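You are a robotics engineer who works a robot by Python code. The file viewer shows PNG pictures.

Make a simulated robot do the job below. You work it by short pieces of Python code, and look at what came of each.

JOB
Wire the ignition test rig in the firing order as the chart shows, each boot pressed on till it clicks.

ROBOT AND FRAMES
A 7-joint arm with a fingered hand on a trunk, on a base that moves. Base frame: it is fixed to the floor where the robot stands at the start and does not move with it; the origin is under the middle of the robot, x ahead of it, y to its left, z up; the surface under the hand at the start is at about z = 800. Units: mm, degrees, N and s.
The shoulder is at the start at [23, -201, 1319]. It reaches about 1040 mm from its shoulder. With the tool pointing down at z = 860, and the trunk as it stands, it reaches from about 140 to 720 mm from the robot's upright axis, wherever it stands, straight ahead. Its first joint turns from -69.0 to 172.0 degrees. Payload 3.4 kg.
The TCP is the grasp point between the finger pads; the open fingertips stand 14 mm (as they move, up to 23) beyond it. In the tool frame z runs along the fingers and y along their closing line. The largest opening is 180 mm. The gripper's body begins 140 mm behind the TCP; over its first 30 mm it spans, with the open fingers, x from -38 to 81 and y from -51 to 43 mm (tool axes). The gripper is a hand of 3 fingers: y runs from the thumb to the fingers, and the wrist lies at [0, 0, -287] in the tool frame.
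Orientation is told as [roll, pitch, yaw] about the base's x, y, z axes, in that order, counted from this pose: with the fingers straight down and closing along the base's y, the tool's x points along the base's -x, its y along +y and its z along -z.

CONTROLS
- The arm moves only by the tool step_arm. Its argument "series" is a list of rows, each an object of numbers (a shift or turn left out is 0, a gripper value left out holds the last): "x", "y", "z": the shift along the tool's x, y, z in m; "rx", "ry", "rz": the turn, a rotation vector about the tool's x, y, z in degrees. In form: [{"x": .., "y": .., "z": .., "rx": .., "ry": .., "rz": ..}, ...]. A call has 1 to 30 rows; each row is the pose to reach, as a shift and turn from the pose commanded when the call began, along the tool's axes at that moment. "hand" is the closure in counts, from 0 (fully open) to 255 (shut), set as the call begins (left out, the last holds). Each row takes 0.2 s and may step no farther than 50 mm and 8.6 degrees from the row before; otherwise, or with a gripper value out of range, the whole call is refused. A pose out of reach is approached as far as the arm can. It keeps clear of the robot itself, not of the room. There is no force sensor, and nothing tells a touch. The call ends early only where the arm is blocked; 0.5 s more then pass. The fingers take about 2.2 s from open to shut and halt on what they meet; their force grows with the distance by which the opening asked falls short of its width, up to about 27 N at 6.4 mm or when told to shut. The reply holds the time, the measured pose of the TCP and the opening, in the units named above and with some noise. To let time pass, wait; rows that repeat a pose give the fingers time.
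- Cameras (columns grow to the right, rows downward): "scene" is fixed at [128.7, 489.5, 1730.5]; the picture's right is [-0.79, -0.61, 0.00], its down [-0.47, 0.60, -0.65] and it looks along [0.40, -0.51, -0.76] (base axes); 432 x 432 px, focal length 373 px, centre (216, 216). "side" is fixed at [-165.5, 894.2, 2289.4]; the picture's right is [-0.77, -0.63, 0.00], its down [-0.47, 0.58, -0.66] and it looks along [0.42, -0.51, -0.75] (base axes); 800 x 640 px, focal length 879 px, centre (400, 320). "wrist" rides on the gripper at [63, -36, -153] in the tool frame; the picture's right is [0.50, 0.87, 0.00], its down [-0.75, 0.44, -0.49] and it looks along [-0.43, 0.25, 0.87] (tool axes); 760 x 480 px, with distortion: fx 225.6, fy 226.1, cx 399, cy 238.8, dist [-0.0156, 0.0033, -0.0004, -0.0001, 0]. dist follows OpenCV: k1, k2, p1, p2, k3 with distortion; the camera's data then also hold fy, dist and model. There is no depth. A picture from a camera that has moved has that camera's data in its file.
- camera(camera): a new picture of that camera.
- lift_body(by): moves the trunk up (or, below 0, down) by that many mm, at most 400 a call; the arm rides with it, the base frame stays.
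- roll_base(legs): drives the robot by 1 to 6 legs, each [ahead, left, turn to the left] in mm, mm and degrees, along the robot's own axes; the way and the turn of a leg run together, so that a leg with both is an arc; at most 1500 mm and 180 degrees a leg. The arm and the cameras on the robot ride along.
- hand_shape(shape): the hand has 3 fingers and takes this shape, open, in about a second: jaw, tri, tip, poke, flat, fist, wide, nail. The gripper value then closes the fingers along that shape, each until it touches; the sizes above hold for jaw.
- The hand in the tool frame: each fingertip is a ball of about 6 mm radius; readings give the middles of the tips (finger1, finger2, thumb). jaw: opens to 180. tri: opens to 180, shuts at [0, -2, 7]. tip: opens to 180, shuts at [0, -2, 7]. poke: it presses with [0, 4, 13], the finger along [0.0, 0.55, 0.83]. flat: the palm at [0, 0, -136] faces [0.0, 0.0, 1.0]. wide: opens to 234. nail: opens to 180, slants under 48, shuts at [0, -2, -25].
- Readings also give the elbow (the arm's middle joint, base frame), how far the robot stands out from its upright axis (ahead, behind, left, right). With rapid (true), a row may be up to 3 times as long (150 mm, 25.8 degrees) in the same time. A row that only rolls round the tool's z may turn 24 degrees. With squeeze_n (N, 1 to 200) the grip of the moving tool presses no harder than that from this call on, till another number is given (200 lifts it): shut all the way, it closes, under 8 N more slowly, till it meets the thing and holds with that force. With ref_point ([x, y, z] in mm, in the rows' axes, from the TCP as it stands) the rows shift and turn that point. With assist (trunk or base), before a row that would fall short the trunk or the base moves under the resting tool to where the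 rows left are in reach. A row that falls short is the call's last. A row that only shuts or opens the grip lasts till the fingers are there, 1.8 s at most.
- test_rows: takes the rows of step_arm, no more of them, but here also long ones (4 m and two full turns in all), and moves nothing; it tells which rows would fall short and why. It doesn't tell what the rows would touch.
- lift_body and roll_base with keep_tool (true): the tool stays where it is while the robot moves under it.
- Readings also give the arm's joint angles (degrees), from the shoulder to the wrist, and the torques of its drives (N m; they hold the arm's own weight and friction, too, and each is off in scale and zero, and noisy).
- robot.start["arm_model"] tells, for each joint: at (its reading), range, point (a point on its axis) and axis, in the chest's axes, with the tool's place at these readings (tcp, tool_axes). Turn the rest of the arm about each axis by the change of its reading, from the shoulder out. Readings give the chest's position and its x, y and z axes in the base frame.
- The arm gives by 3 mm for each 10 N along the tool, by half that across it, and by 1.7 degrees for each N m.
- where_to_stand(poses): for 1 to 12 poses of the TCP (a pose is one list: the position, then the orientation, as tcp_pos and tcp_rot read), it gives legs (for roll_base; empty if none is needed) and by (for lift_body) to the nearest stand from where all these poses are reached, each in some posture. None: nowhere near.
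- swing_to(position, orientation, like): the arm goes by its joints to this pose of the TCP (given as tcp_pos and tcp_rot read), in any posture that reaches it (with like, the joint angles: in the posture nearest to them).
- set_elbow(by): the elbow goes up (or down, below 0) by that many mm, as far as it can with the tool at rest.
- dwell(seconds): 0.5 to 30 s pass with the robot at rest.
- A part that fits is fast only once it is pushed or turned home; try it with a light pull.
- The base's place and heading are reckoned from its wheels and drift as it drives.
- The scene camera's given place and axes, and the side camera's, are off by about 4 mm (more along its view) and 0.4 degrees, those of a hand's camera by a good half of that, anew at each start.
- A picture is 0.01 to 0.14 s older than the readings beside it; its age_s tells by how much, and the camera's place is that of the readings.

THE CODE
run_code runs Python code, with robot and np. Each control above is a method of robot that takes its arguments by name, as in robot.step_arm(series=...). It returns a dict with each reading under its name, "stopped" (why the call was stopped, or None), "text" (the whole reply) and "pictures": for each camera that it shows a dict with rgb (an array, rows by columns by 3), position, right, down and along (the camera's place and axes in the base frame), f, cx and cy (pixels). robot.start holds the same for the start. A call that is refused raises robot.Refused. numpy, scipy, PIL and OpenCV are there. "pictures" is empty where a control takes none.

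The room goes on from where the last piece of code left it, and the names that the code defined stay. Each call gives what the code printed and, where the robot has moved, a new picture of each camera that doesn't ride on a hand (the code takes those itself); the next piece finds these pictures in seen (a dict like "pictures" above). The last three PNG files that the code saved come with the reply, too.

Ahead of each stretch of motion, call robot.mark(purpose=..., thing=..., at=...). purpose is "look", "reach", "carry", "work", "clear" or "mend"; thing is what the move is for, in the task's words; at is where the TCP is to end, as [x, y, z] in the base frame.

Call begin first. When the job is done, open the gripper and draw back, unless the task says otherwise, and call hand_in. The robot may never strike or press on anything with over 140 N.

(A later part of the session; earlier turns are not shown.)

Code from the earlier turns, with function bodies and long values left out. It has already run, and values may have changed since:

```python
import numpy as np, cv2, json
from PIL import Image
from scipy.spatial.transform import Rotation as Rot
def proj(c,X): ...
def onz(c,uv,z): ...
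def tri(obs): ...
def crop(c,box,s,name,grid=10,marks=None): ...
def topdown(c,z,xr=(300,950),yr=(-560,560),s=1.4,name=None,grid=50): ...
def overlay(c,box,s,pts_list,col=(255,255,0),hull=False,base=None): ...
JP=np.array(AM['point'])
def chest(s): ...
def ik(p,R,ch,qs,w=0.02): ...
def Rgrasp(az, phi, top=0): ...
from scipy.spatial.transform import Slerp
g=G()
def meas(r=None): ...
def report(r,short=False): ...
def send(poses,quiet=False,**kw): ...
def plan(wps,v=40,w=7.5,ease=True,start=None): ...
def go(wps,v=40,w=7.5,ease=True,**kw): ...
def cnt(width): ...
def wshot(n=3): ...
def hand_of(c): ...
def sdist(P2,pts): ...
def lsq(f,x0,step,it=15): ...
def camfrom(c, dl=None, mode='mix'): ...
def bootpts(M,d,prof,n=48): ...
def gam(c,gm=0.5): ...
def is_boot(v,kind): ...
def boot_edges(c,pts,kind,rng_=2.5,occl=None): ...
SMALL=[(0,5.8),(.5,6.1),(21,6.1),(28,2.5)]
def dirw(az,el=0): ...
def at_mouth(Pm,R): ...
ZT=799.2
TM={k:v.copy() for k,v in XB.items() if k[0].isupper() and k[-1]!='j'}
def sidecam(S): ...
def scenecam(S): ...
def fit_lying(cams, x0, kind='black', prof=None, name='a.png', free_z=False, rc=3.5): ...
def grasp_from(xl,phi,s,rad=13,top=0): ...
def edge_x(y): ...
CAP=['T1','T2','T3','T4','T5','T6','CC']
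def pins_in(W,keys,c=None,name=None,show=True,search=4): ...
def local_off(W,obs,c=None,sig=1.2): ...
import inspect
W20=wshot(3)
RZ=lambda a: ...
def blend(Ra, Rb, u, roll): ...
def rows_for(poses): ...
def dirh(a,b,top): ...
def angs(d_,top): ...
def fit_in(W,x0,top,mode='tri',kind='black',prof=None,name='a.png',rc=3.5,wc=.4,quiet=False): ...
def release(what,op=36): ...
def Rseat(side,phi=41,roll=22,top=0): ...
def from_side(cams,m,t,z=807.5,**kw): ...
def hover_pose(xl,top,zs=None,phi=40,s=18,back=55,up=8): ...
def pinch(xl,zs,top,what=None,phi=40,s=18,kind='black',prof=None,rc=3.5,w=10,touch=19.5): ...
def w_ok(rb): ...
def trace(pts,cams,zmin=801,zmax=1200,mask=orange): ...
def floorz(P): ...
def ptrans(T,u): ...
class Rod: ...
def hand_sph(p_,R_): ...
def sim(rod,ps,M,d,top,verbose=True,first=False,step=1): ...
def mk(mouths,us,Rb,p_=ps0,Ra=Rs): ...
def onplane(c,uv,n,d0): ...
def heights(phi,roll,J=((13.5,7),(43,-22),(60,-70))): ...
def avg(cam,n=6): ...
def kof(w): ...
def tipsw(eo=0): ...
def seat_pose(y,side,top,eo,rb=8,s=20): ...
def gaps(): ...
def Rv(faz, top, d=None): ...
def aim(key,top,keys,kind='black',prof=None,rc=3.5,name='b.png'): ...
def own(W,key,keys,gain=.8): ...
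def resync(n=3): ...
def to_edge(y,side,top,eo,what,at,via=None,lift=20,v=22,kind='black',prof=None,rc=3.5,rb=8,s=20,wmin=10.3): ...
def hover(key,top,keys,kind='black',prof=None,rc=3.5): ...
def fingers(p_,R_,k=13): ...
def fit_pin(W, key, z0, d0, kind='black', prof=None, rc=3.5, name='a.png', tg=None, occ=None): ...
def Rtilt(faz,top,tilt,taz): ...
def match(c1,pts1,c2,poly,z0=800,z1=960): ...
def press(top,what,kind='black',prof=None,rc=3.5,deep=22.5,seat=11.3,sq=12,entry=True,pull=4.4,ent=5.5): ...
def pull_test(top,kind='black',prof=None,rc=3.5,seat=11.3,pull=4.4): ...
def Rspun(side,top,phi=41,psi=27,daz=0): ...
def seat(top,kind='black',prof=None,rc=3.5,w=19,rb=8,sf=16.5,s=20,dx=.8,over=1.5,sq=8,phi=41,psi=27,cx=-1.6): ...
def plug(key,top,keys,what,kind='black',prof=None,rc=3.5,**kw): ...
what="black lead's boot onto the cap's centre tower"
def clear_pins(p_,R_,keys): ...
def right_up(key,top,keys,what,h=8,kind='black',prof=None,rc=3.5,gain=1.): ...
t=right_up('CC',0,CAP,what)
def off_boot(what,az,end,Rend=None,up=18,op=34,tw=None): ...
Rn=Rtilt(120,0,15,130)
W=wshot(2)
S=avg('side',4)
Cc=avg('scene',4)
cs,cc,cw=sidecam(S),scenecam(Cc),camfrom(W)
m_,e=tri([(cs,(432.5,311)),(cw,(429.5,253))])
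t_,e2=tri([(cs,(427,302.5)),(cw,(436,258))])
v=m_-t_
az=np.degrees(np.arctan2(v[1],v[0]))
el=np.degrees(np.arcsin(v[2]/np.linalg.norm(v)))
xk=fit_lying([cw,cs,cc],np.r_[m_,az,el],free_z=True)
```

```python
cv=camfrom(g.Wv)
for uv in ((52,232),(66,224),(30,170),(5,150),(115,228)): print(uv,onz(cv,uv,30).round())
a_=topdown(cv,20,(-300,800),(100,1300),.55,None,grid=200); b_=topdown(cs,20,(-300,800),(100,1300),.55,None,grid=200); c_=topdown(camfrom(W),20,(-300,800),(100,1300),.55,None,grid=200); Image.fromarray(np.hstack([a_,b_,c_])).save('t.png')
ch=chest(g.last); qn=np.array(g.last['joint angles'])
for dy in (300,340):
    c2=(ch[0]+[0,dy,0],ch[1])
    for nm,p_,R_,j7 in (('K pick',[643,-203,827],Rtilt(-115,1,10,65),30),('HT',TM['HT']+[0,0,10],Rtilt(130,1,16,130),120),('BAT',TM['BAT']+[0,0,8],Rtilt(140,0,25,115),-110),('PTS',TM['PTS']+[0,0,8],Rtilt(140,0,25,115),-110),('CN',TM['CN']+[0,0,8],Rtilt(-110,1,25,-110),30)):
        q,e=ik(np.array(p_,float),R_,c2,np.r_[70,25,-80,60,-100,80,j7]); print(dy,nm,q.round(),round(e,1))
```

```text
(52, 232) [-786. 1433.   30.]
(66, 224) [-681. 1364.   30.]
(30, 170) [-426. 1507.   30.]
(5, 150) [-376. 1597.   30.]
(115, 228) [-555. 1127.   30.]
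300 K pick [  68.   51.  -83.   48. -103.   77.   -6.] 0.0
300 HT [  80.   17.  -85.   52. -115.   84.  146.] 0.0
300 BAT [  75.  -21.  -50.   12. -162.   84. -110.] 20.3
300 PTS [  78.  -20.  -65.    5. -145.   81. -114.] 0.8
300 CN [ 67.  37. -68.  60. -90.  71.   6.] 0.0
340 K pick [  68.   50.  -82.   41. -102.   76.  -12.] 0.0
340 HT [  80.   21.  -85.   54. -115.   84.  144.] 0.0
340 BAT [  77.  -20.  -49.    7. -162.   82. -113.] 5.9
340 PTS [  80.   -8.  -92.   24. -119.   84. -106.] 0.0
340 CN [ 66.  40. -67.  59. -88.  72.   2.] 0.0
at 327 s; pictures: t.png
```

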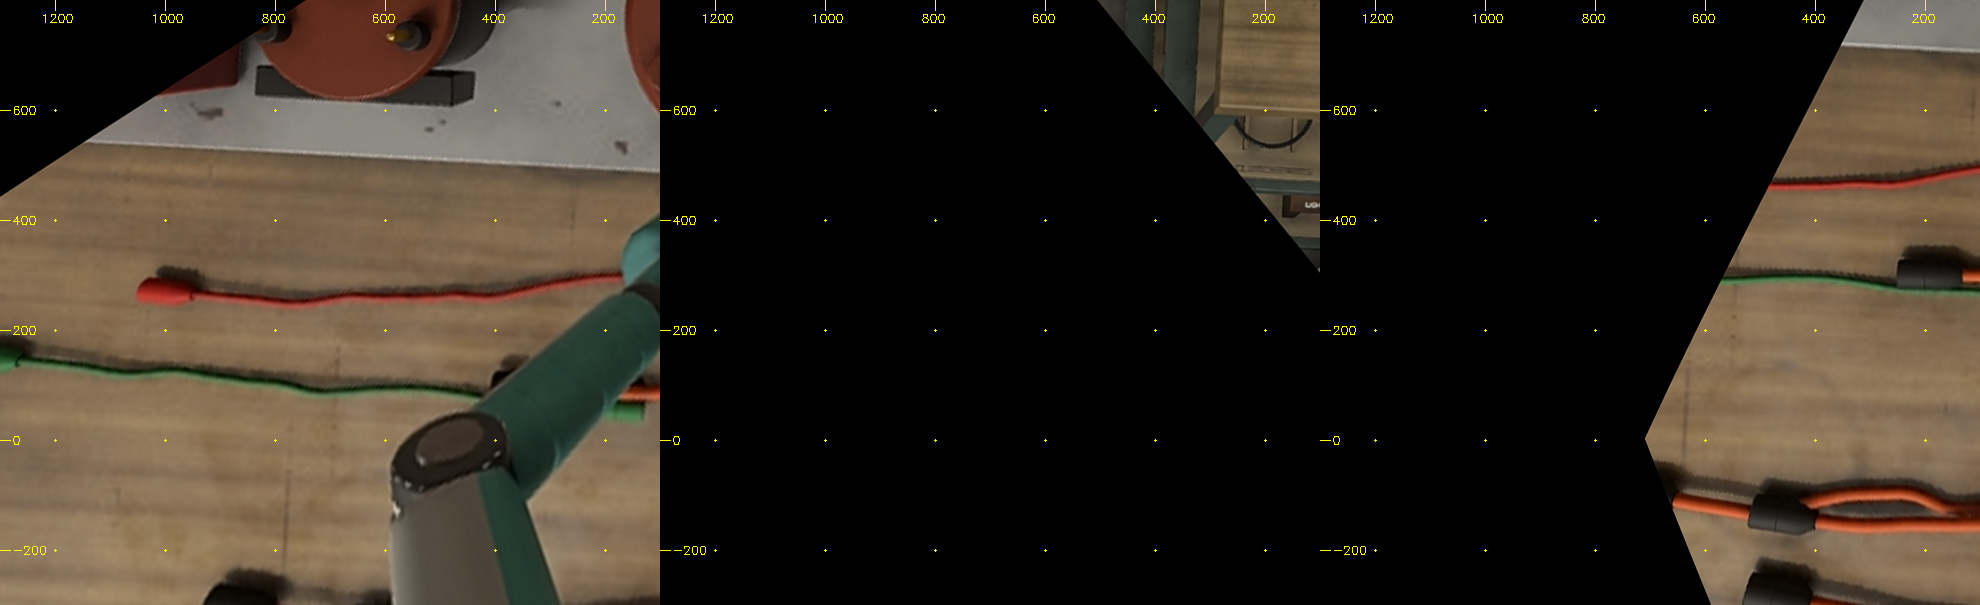

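```python
obs,_=pins_in(W,['T1','T3','T4','T5']); print('before',local_off(W,obs,sig=3))
robot.mark(purpose="reach",thing="the other boot of the black coil lead",at=[643,-203,827])
r=robot.roll_base(legs=[[12,380,0]],keep_tool=True); g.last=r; report(r); print(r['robot x, y, heading'])
resync(3); W=wshot(3); obs,ims=pins_in(W,['T1','T3','T4','T5'],search=9); print('after',local_off(W,obs,sig=5))
c=camfrom(W); crop(gam(W,.8),(330,20,570,260),3,'w.png',marks=proj(c,[TM[k] for k in CAP]),grid=20)
```

```text
T1 [1.26 1.12] 0.96 -0.16;  T3 [1.67 0.96] 0.76 -0.25;  T4 [0.11 1.4 ] 0.61 0.19;  T5 [2.3  1.24] 0.72 -0.61;
before [ 0.30673058 -1.16162867  1.80918062]
t 335.4 pos [ 637.6   26.6 1008.5] err [-2.4 -3.4 -1.5] rot [-0.2  0.2 -0.7] w 34.1 stop None
  q [82.5, 58.2, -80.8, 92.4, -109.2, 91.0, -86.5] tau [22.25, 2.19, 10.01, 2.29, 0.83, -0.16, 0.14] elbow [310.8, -127.4, 1293.5] tips [[19.8, 12.2, 7.2], [-19.8, 12.3, 7.0], [0.0, -22.7, 7.5]] chest [69.8, 379.1, 1320.9]
[67.0, 385.1, -0.9]
resync [-1.1  2.8  1.4]
  T1 [-0.17  2.92] 0.91 -0.17;  T3 [-0.1   3.71] 0.65 -0.13;  T4 [-1.16  3.9 ] 0.75 0.44;  T5 [0.68 3.12] 0.69 -0.38;
after [-1.80860385 -2.03156003  1.67143764]
at 335 s; pictures: scene, side, w.png
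```

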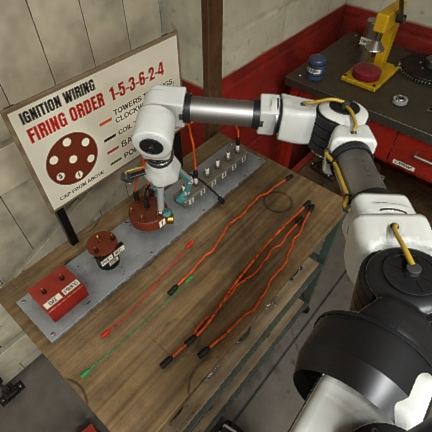

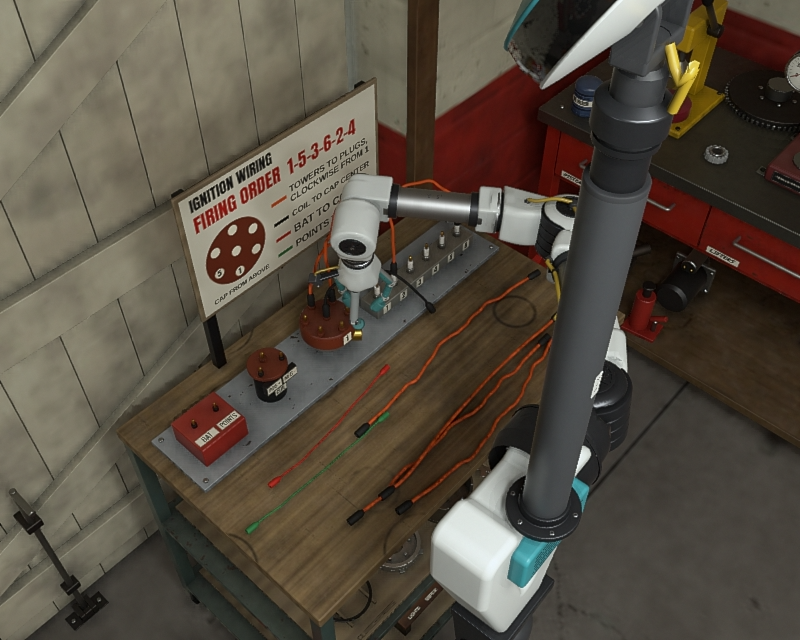

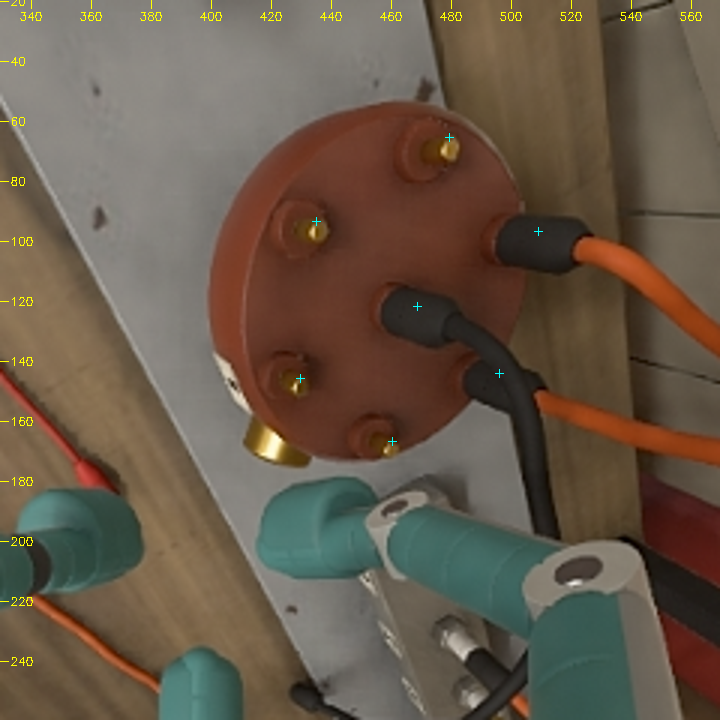

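```python
xk=fit_lying([camfrom(W)],xk+[-2,-1,0,0,0],free_z=True,name=None) if False else xk+[-1.5,-1,0,0,0]
def direct_pose(x,top,pitch=16,s0=18,az=None):
    db=dirw(x[3],x[4]); Rg=Rgrasp(x[3] if az is None else az,-x[4]+pitch,top); return x[:3]-db*s0-Rg[:,2]*7,Rg
pg,Rg=direct_pose(xk,1); ph=pg+[0,0,45]-dirw(65)*2; Ra=g.R
wps=[((600,-70,995),blend(Ra,Rg,.3,115)),((585,-185,950),blend(Ra,Rg,.7,115)),(ph+[-20,-25,22],blend(Ra,Rg,.97,115)),(ph,Rg)]
ps=plan(wps,40,8); print(len(ps),ph); rr=robot.test_rows(series=rows_for(ps+[(pg,Rg)])); print(rr['text'][:150])
if 'every row' in rr['text']:
    r=send(ps,hand=cnt(25)); W2=wshot(3); S=avg('side',3); xk2=fit_lying([camfrom(W2),camfrom(W)],xk,free_z=True); Image.fromarray(W2['rgb']).resize((1140,720),Image.BICUBIC).save('w.png')
```

```text
17 [ 641.11020851 -205.40151701  870.93533674]
every row is in reach
fingertips at the last pose, as now bent (base frame): [[632.0, -227.0, 825.0], [629.0, -187.0, 819.0], [665.0, -204.0, 819.0]]
t 340.1 pos [ 642.1 -207.4  873.4] err [ 1.  -2.   2.5] rot [ 0.2 -0.   0.1] w 24.1 stop None
  q [69.8, 54.3, -75.8, 44.0, -106.5, 81.7, -15.2] tau [23.85, 9.05, 7.38, 2.46, 0.91, -0.1, 0.12] elbow [316.0, -112.8, 1237.9] tips [[15.0, 8.6, 7.6], [-15.7, 10.0, 7.0], [0.3, -19.2, 6.5]] chest [70.9, 376.3, 1321.1]
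mouth [ 634.2 -212.1  801.9] az,el [-116.1  -62.6] tail [ 641.4 -197.5  833.3] [36, 23]
at 340 s; pictures: scene, side, a.png, w.png
```

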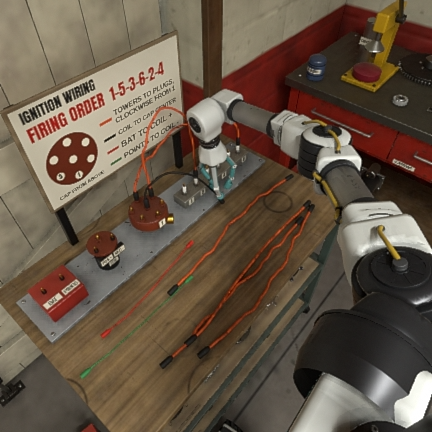

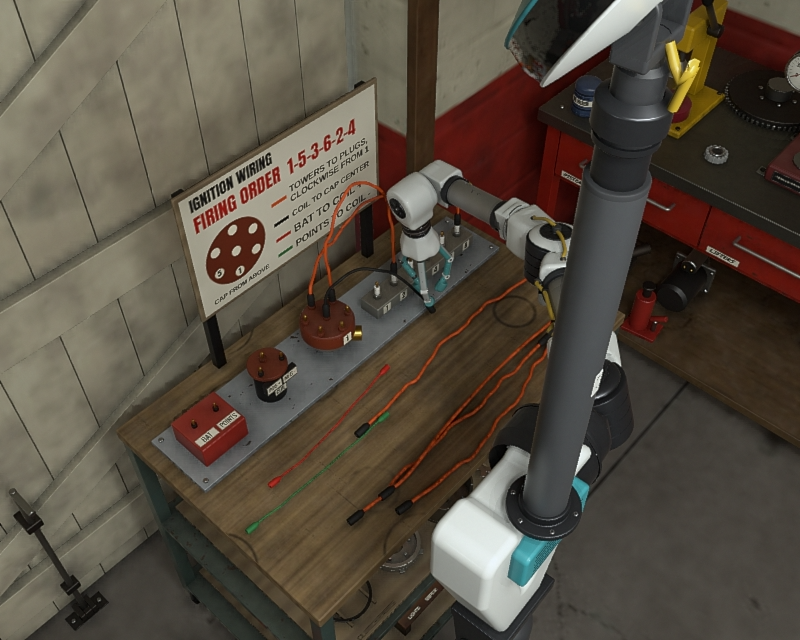

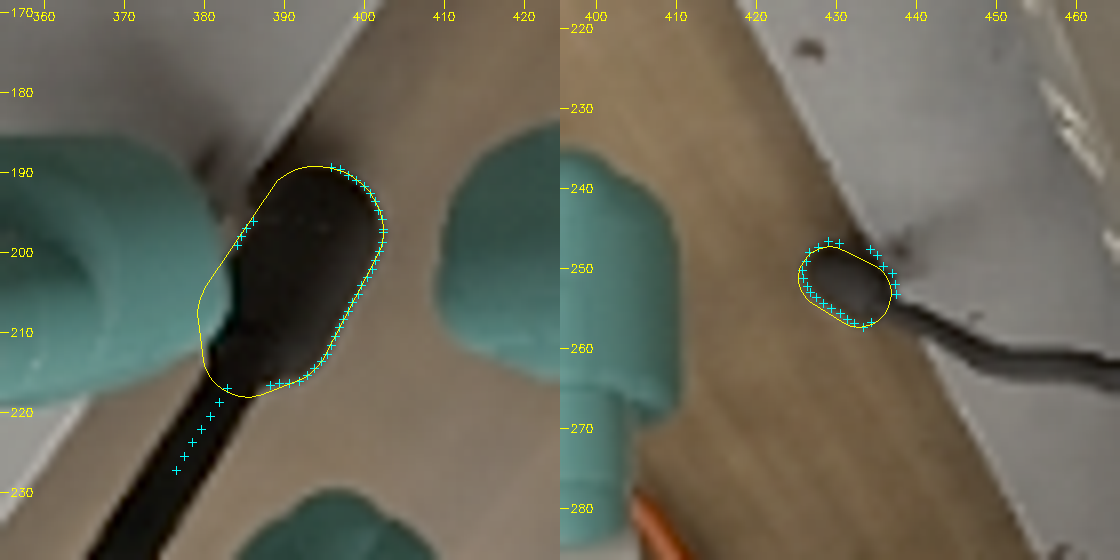

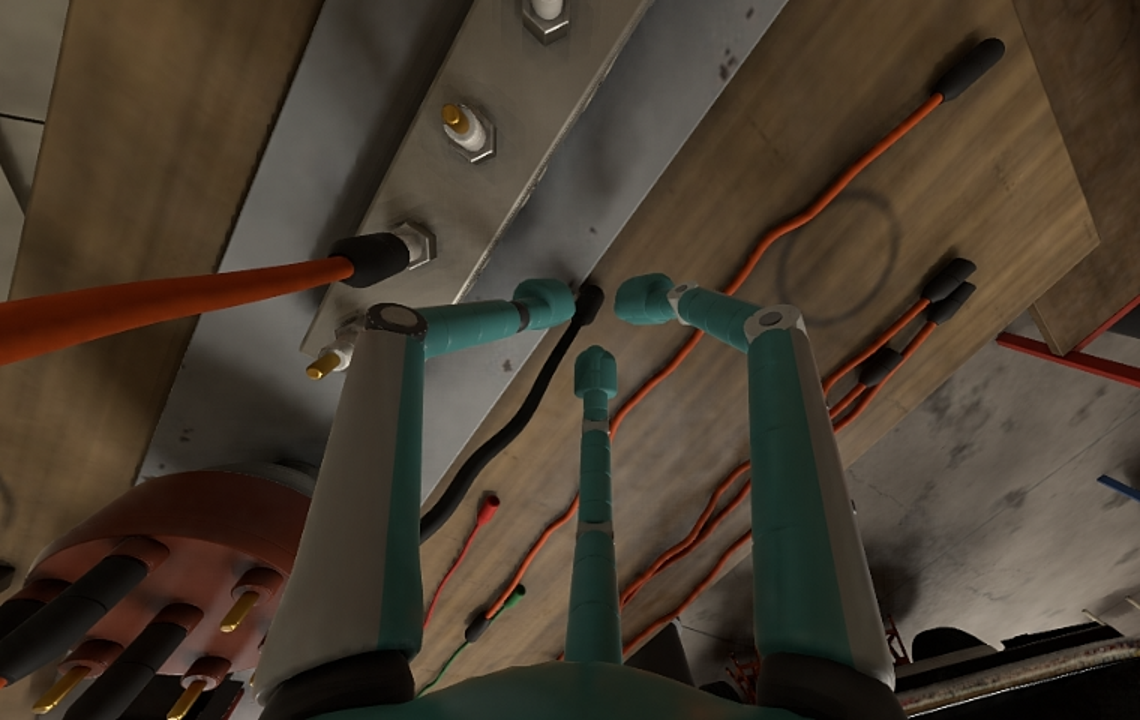

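```python
hp,hR=hand_of(W2); e=(hp+meas()[0])/2-g.p; print(e)
pg,Rg=direct_pose(xk2,1,16,19.3); pg=pg-e*[.5,.5,.4]; d0=g.p-pg; Sf=Slerp([0,1],Rot.from_matrix([g.R,Rg]))
send([(pg+d0*[a**2,a**2,a],Sf(1-a*a).as_matrix()) for a in (.75,.45,.2,.06,0)],quiet=True)
send([(pg,Rg)]*4,hand=255,squeeze_n=8,quiet=True)
robot.mark(purpose="carry",thing="the black lead's boot to the coil's tower",at=[765,195,938])
r=send([(pg+[-z*.2,0,z],Rg) for z in (3,10,20)]); W=wshot(2); x0=np.r_[Rg.T@(xk2[:3]-pg-e*.5),angs(Rg.T@dirw(xk2[3],xk2[4]),1)]; im=fit_in(W,x0,1,'tri'); print(gaps())
```

```text
[ 1.56855045 -0.78008091  2.05575424]
t 343.7 pos [ 634.5 -205.7  846.4] err [ 0.5 -3.2  1.3] rot [ 0.3  0.1 -0.2] w 13.9 stop None
  q [67.6, 53.7, -76.3, 43.7, -107.0, 79.9, -13.2] tau [23.83, 8.28, 7.54, 2.03, 1.04, -0.08, 0.06] elbow [314.2, -114.0, 1232.1] tips [[9.5, 5.1, 6.9], [-11.2, 6.6, 7.5], [-0.4, -11.7, 7.1]] chest [70.8, 376.3, 1321.1]
mouth [ 2.79  1.86 26.46] pitch,yaw [12.9 -1.8] n 37 2 rms 0.15 s [17.4 21.  20.7] dist [11.7 11.7 11.9] under [34. 17.]
[122. 129. 109.]
at 344 s; pictures: scene, side, a.png
```

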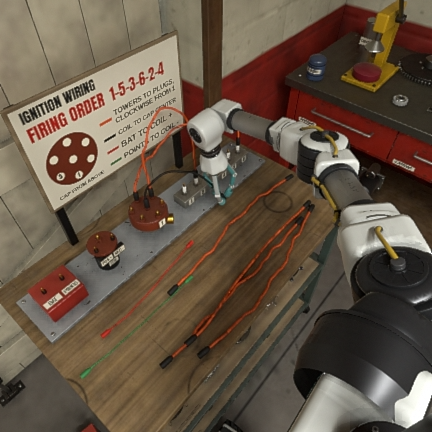

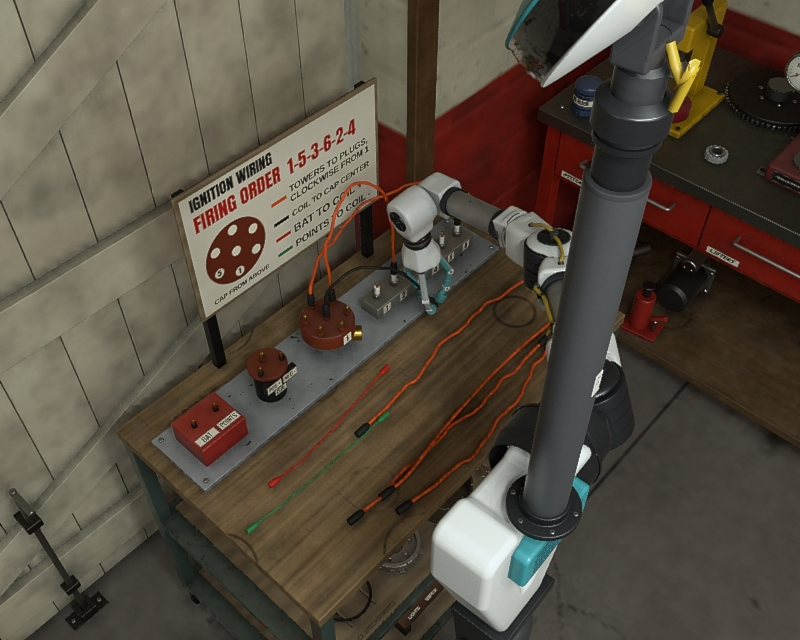

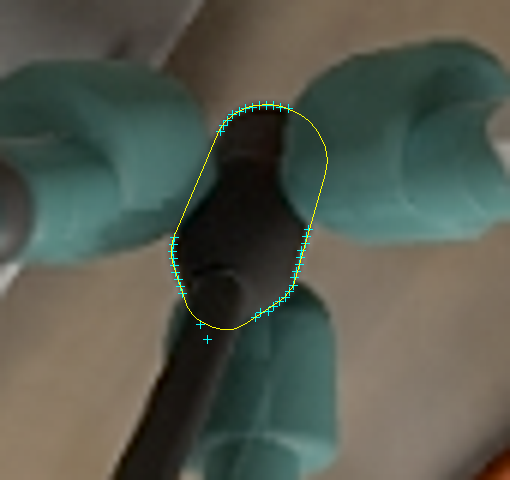

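```python
g.p=g.p+[.8,-1.5,.8]
COIL=['HT','CN','CP','T3','T5','PTS','BAT']
def carry_b(mouths,us,Rb,tw): return [at_mouth(m_,blend(g.R,Rb,u_,tw)) for m_,u_ in zip(mouths,us)]
Rb=Rv(128,1,dirh(14,0,1)); T_=TM['HT']+[-1.5,-2,1]
wps=carry_b([(592,-140,880),(560,0,935),(600,140,962),(705,196,965),T_+[-5,1,33],T_+[0,0,26]],[(.25,.12),(.55,.4),(.85,.7),(1,.94),1,1],Rb,115)
ps=plan(wps,38,7.5); print(len(ps)); rr=robot.test_rows(series=rows_for(ps+[(ps[-1][0]-[0,0,50],Rb)])); print(rr['text'][:160])
if 'every row' in rr['text']:
    r=send(ps); print(plug('HT',1,COIL,"black lead's boot onto the coil's tower")); print(g.last['fingertips'])
```

```text
20
every row is in reach
fingertips at the last pose, as now bent (base frame): [[760.0, 199.0, 917.0], [779.0, 191.0, 921.0], [762.0, 179.0, 921.0]]
t 348.4 pos [766.8 190.1 977.7] err [ 1.5 -0.7  2.3] rot [0.2 0.  0.3] w 13.6 stop None
  q [77.2, 26.4, -70.3, 61.7, -121.1, 94.2, 142.1] tau [29.89, 0.38, 8.49, 3.58, 0.7, -0.24, 0.12] elbow [431.4, 33.1, 1247.5] tips [[9.6, 4.9, 7.2], [-11.2, 6.6, 7.5], [0.1, -12.4, 5.7]] chest [71.7, 380.0, 1319.6]
mouth [ 1.14  1.83 26.4 ] pitch,yaw [8.5 1.3] n 30 3 rms 0.14 s [17.7 19.7 21.9] dist [11.7 12.  12.3] under [18. 32.]
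  CN [-2.19 -1.06] 0.63 -0.02;  CP [-3.74 -0.61] 0.61 -0.09;  T3 [-2.55 -0.07] 1.0 -0.41;  T5 [-2.2   0.11] 0.97 0.07;  PTS [-5.01 -0.42] 0.55 0.1;
off [ 0.72 -3.25 -1.28] mouth-target [ 0.04  0.42 29.82] axis [ 0.077 -0.057 -0.995] gaps [122. 130. 108.] w 13.6
spin 0 clear (2.1, 'f1', 'CP')
mouth [ 0.83  1.72 26.46] pitch,yaw [7.3 1.5] n 31 5 rms 0.13 s [18.  19.6 21.9] dist [11.6 12.1 12.3] under [16. 35.]
  CN [-2.2  -1.31] 0.8 -0.03;  CP [-4.09  0.51] 0.74 0.13;  T3 [-2.66 -0.54] 0.94 -0.27;  T5 [-2.38 -0.98] 0.97 0.11;
tgt off [-0.09 -2.56 -0.49] mouth-target [ 0.59 -0.61  7.15] axis [ 0.014 -0.015 -1.   ]
gaps [123. 129. 108.]
in err [-0.8 -0.8  1.8] F [ 0.2 -1.3  3.8] mouth [-0.7 -2.3 -3.2] M [-0.1  0.4 25.1] [4. 1.] w 13.1 rms 0.22 20
home err [0.7 0.9 9.9] F [-1.  -1.9 17.3] mouth [  0.6  -0.2 -10.6] M [ 0.2  0.6 23.5] [8. 1.] w 13.6 rms 0.27 28
pull err [ 0.5 -0.4 -1.3] F [ 0.3  0.9 -6.3] mouth [ 0.7 -0.7 -9. ] M [ 0.2  1.5 25.4] [6. 2.] w 12.7 rms 0.2 28
True
[[8.0, 4.5, 7.0], [-10.6, 5.1, 6.9], [-0.4, -10.9, 6.4]]
at 355 s; pictures: scene, side, h.png, b.png, a.png
```

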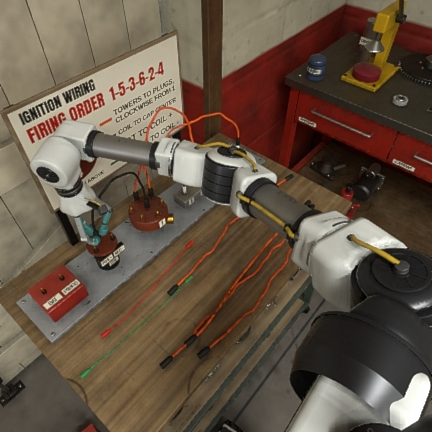

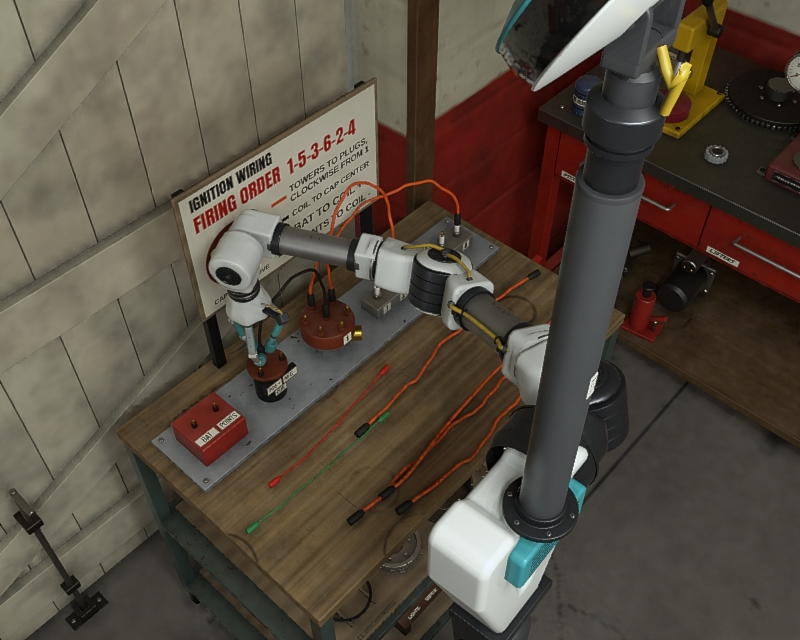

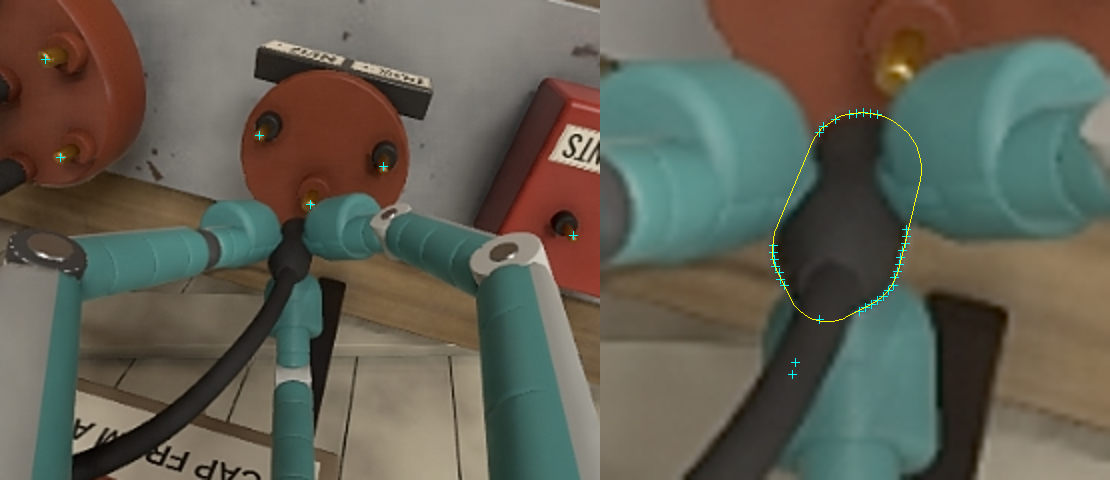

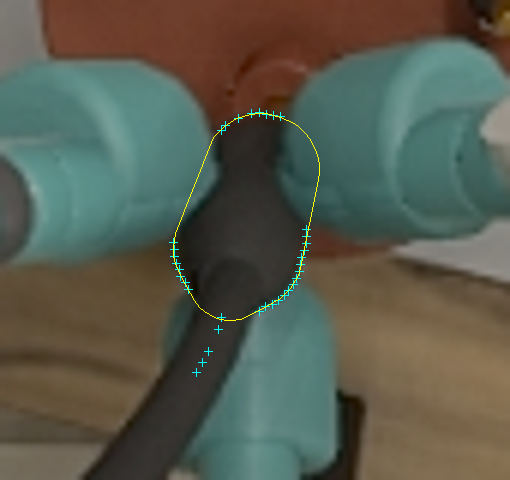

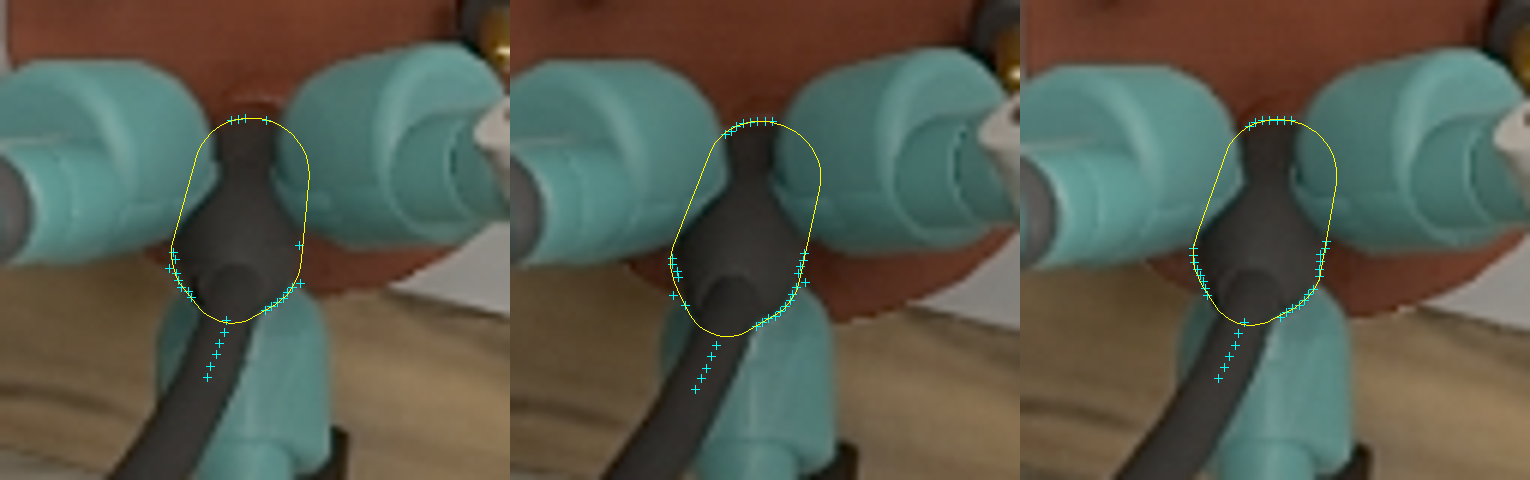

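```python
g.done+=['HT']; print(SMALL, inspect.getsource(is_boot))
xr=np.array([611,-19,805.2,-87,0.]); xy,Rg=grasp_from(xr,40,16,rad=11,top=1); pg=np.r_[xy,ZT+18]; ph=pg-Rg[:,2]*55+[0,0,6]; Ra=g.RA
off_boot("black lead's boot on the coil's tower",145,(680,215,1005),blend(Ra,Rg,(.1,.12),-144),up=22,tw=-17)
robot.mark(purpose="reach",thing="a boot of the red BAT wire",at=list(pg.round()))
Ra=g.R; wps=[((620,160,985),blend(Ra,Rg,(.3,.4),-127)),(ph+[-4,35,55],blend(Ra,Rg,(.8,.9),-127)),(ph,Rg)]
ps=plan(wps,40,8); print(len(ps),ph); rr=robot.test_rows(series=rows_for(ps+[(pg,Rg)])); print(rr['text'][:150])
if 'every row' in rr['text']:
    r=send(ps,hand=cnt(20)); W=wshot(4); S=avg('side',3); cs=sidecam(S); Image.fromarray(W['rgb']).resize((1140,720),Image.BICUBIC).save('w.png'); crop(gam(W,.8),(360,160,430,230),10,'a.png')
```

```text
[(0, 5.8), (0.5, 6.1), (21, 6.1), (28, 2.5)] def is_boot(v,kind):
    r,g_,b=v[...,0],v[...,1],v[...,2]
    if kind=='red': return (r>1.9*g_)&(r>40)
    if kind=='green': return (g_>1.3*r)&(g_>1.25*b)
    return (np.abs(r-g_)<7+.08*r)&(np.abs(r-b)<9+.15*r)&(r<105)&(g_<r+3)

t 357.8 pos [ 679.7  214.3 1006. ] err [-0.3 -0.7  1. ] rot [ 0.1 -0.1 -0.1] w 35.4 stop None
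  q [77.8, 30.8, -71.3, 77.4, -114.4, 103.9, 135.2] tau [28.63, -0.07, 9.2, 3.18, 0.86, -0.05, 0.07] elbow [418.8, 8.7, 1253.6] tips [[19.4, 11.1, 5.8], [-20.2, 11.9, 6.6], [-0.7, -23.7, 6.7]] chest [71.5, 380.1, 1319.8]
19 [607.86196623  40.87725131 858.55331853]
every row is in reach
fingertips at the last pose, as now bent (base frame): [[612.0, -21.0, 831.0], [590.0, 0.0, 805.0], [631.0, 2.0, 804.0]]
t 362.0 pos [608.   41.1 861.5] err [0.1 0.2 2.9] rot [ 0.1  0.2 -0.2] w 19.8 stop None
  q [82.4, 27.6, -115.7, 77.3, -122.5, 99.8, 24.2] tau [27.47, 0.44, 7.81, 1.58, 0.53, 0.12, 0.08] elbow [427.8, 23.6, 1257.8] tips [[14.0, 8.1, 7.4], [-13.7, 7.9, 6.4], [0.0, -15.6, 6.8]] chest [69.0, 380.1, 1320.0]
at 362 s; pictures: scene, side, w.png, a.png
```

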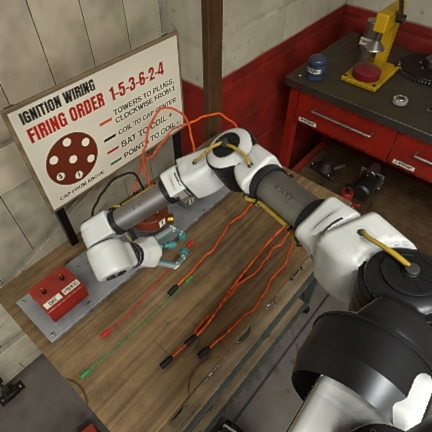

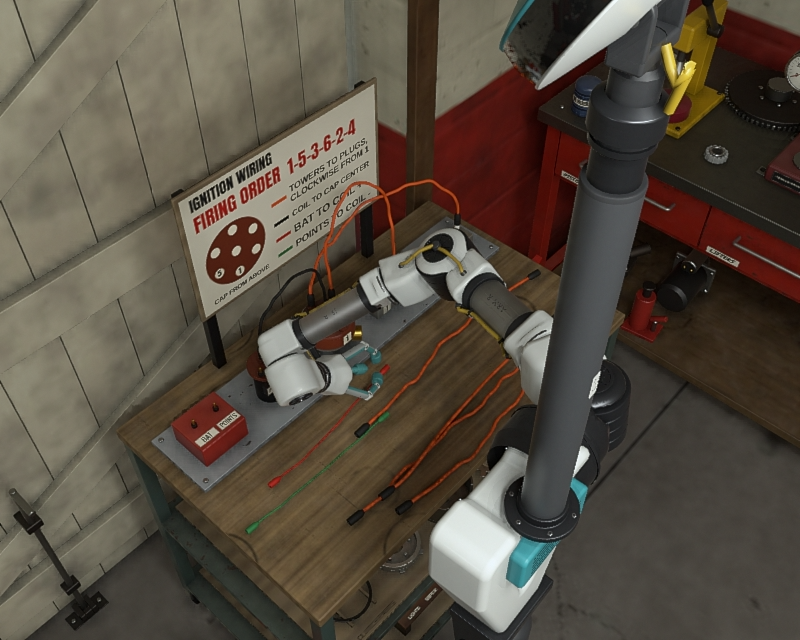

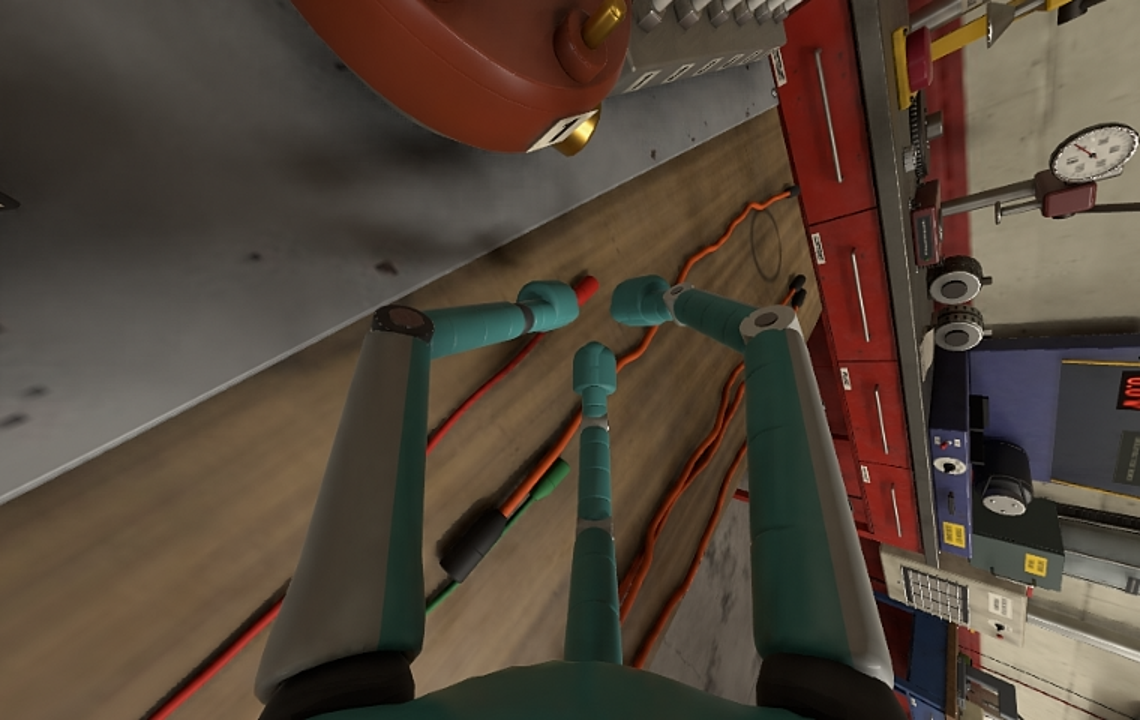

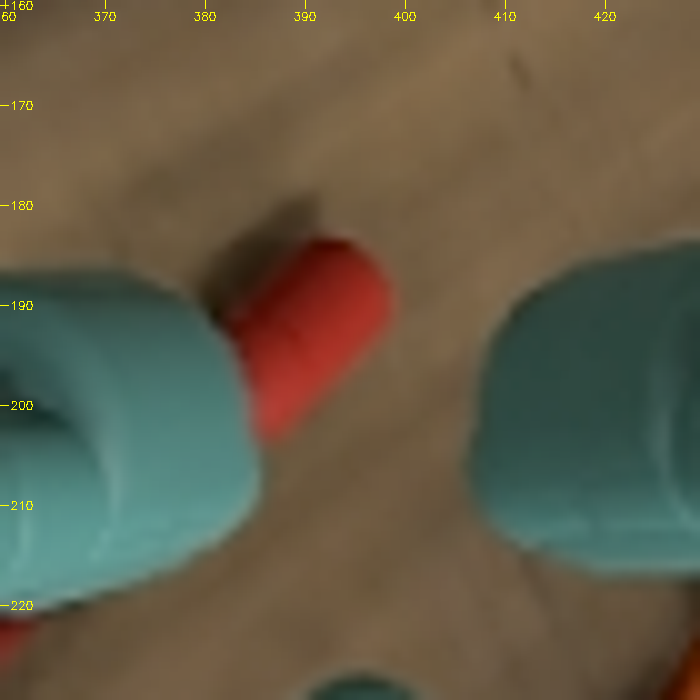

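```python
views=[camfrom(W20),camfrom(g.Wv),camfrom(W)]
xs=[]
for c,x0 in zip(views,([612,-20,805.3,-86,0],[612,-20,805.3,-86,0],[610,-22,805.3,-86,0])):
    xs.append(fit_lying([c],x0,'red',SMALL,None,rc=2))
def prof_of(p): return [(0,p[0]-.3),(.5,p[0]),(p[1],p[0]),(p[2],p[3])]
pp=np.array([6.1,21,28,2.6]); X=np.r_[pp,np.concatenate([x[[0,1,3]] for x in xs])]
for rg in (2.5,1.5):
    ED=[]
    for i,c in enumerate(views):
        M_=np.r_[X[4+3*i:6+3*i],ZT+X[0]]; d_=dirw(X[6+3*i]); a=proj(c,M_-d_*X[2]); b=proj(c,M_-d_*(X[2]+15)); u=(b-a)/np.linalg.norm(b-a)
        ED.append(boot_edges(c,bootpts(M_,d_,prof_of(X)),'red',rg,lambda e,t:t or ((e-a)@u>-1 and abs((e-a)@[u[1],-u[0]])<2.4)).reshape(-1,2))
    f=lambda X:np.concatenate([sdist(proj(c,bootpts(np.r_[X[4+3*i:6+3*i],ZT+X[0]],dirw(X[6+3*i]),prof_of(X))),ED[i]) for i,c in enumerate(views)]+[[(X[3]-2.8)*1]])
    X,r_=lsq(f,X,np.r_[[.1]*4,[.1,.1,.3]*3],12)
print(X.round(2),[len(e) for e in ED],np.sqrt(np.mean(r_**2)))
ims=[]
for i,c in enumerate(views):
    M_=np.r_[X[4+3*i:6+3*i],ZT+X[0]]; d_=dirw(X[6+3*i]); q=proj(c,M_-d_*14); box=(int(q[0])-22,int(q[1])-22,int(q[0])+22,int(q[1])+22); ims.append(overlay(c,box,11,[bootpts(M_,d_,prof_of(X))],hull=True,base=crop(gam(c,.8),box,11,None,grid=0)))
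Image.fromarray(np.hstack(ims)).save('a.png')
```

```text
mouth [613.2 -20.6 805.1] az,el [-83.8   0.1] tail [610.2   7.3 805.1] [54]
mouth [614.4 -18.3 805.2] az,el [-85.6   0. ] tail [612.2   9.7 805.2] [30]
mouth [611.4 -20.2 805.2] az,el [-87.1  -0.1] tail [610.    7.8 805.3] [36]
[  6.07  20.44  27.43   2.8  613.29 -20.64 -83.58 614.03 -17.89 -88.17 611.38 -20.2  -87.15] [47, 21, 35] 0.26691023523493007
at 362 s; pictures: a.png
```

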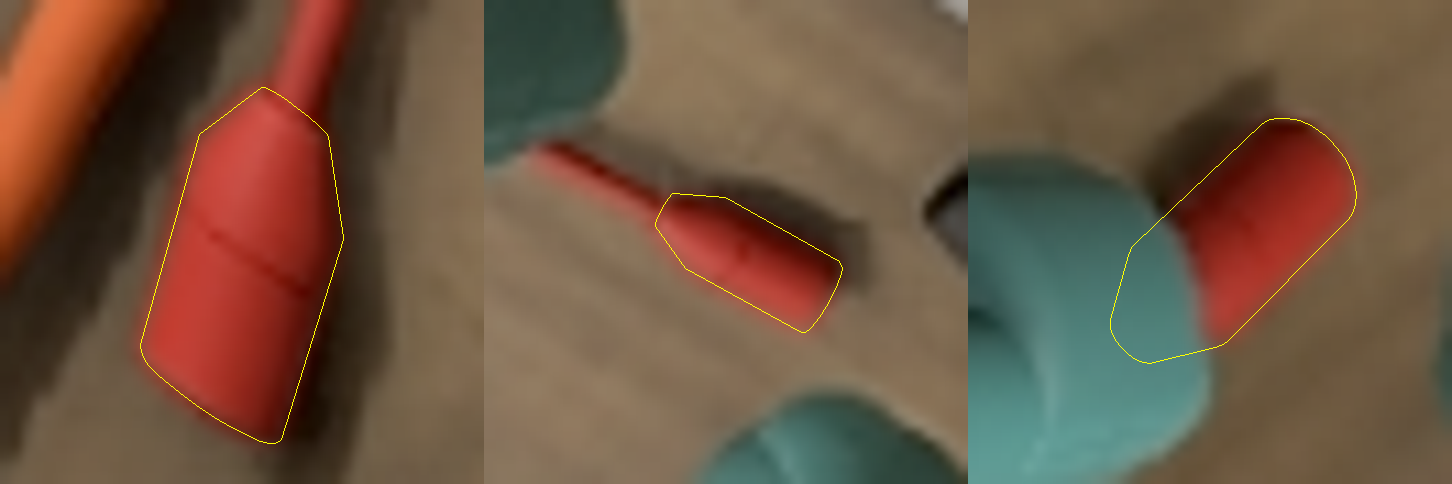

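```python
import inspect
S=avg('side',6); cs=sidecam(S); W=wshot(3); cw=camfrom(W)
Image.fromarray(cs['rgb']).resize((1600,1280),Image.BICUBIC).save('a.png')
Image.fromarray(gam(cw,.7)['rgb']).resize((1520,960),Image.BICUBIC).save('b.png')
topdown(gam(cs,.8),803,name='c.png')
print(g.p,g.last['joints'] if 'joints' in g.last else g.last.keys())
```

```text
[607.86196623  40.87725131 858.55331853] dict_keys(['stopped', 'text', 't', 'tcp_pos', 'tcp_rot', 'gripper_width', 'shape', 'fingertips', 'joint angles', 'joint torques', 'elbow', "joints allow a turn about the tool's z of", 'trunk travel left (down, up)', 'robot x, y, heading', 'stands out', 'chest position', 'chest axes', 'pictures'])
at 362 s; pictures: a.png, b.png, c.png
```

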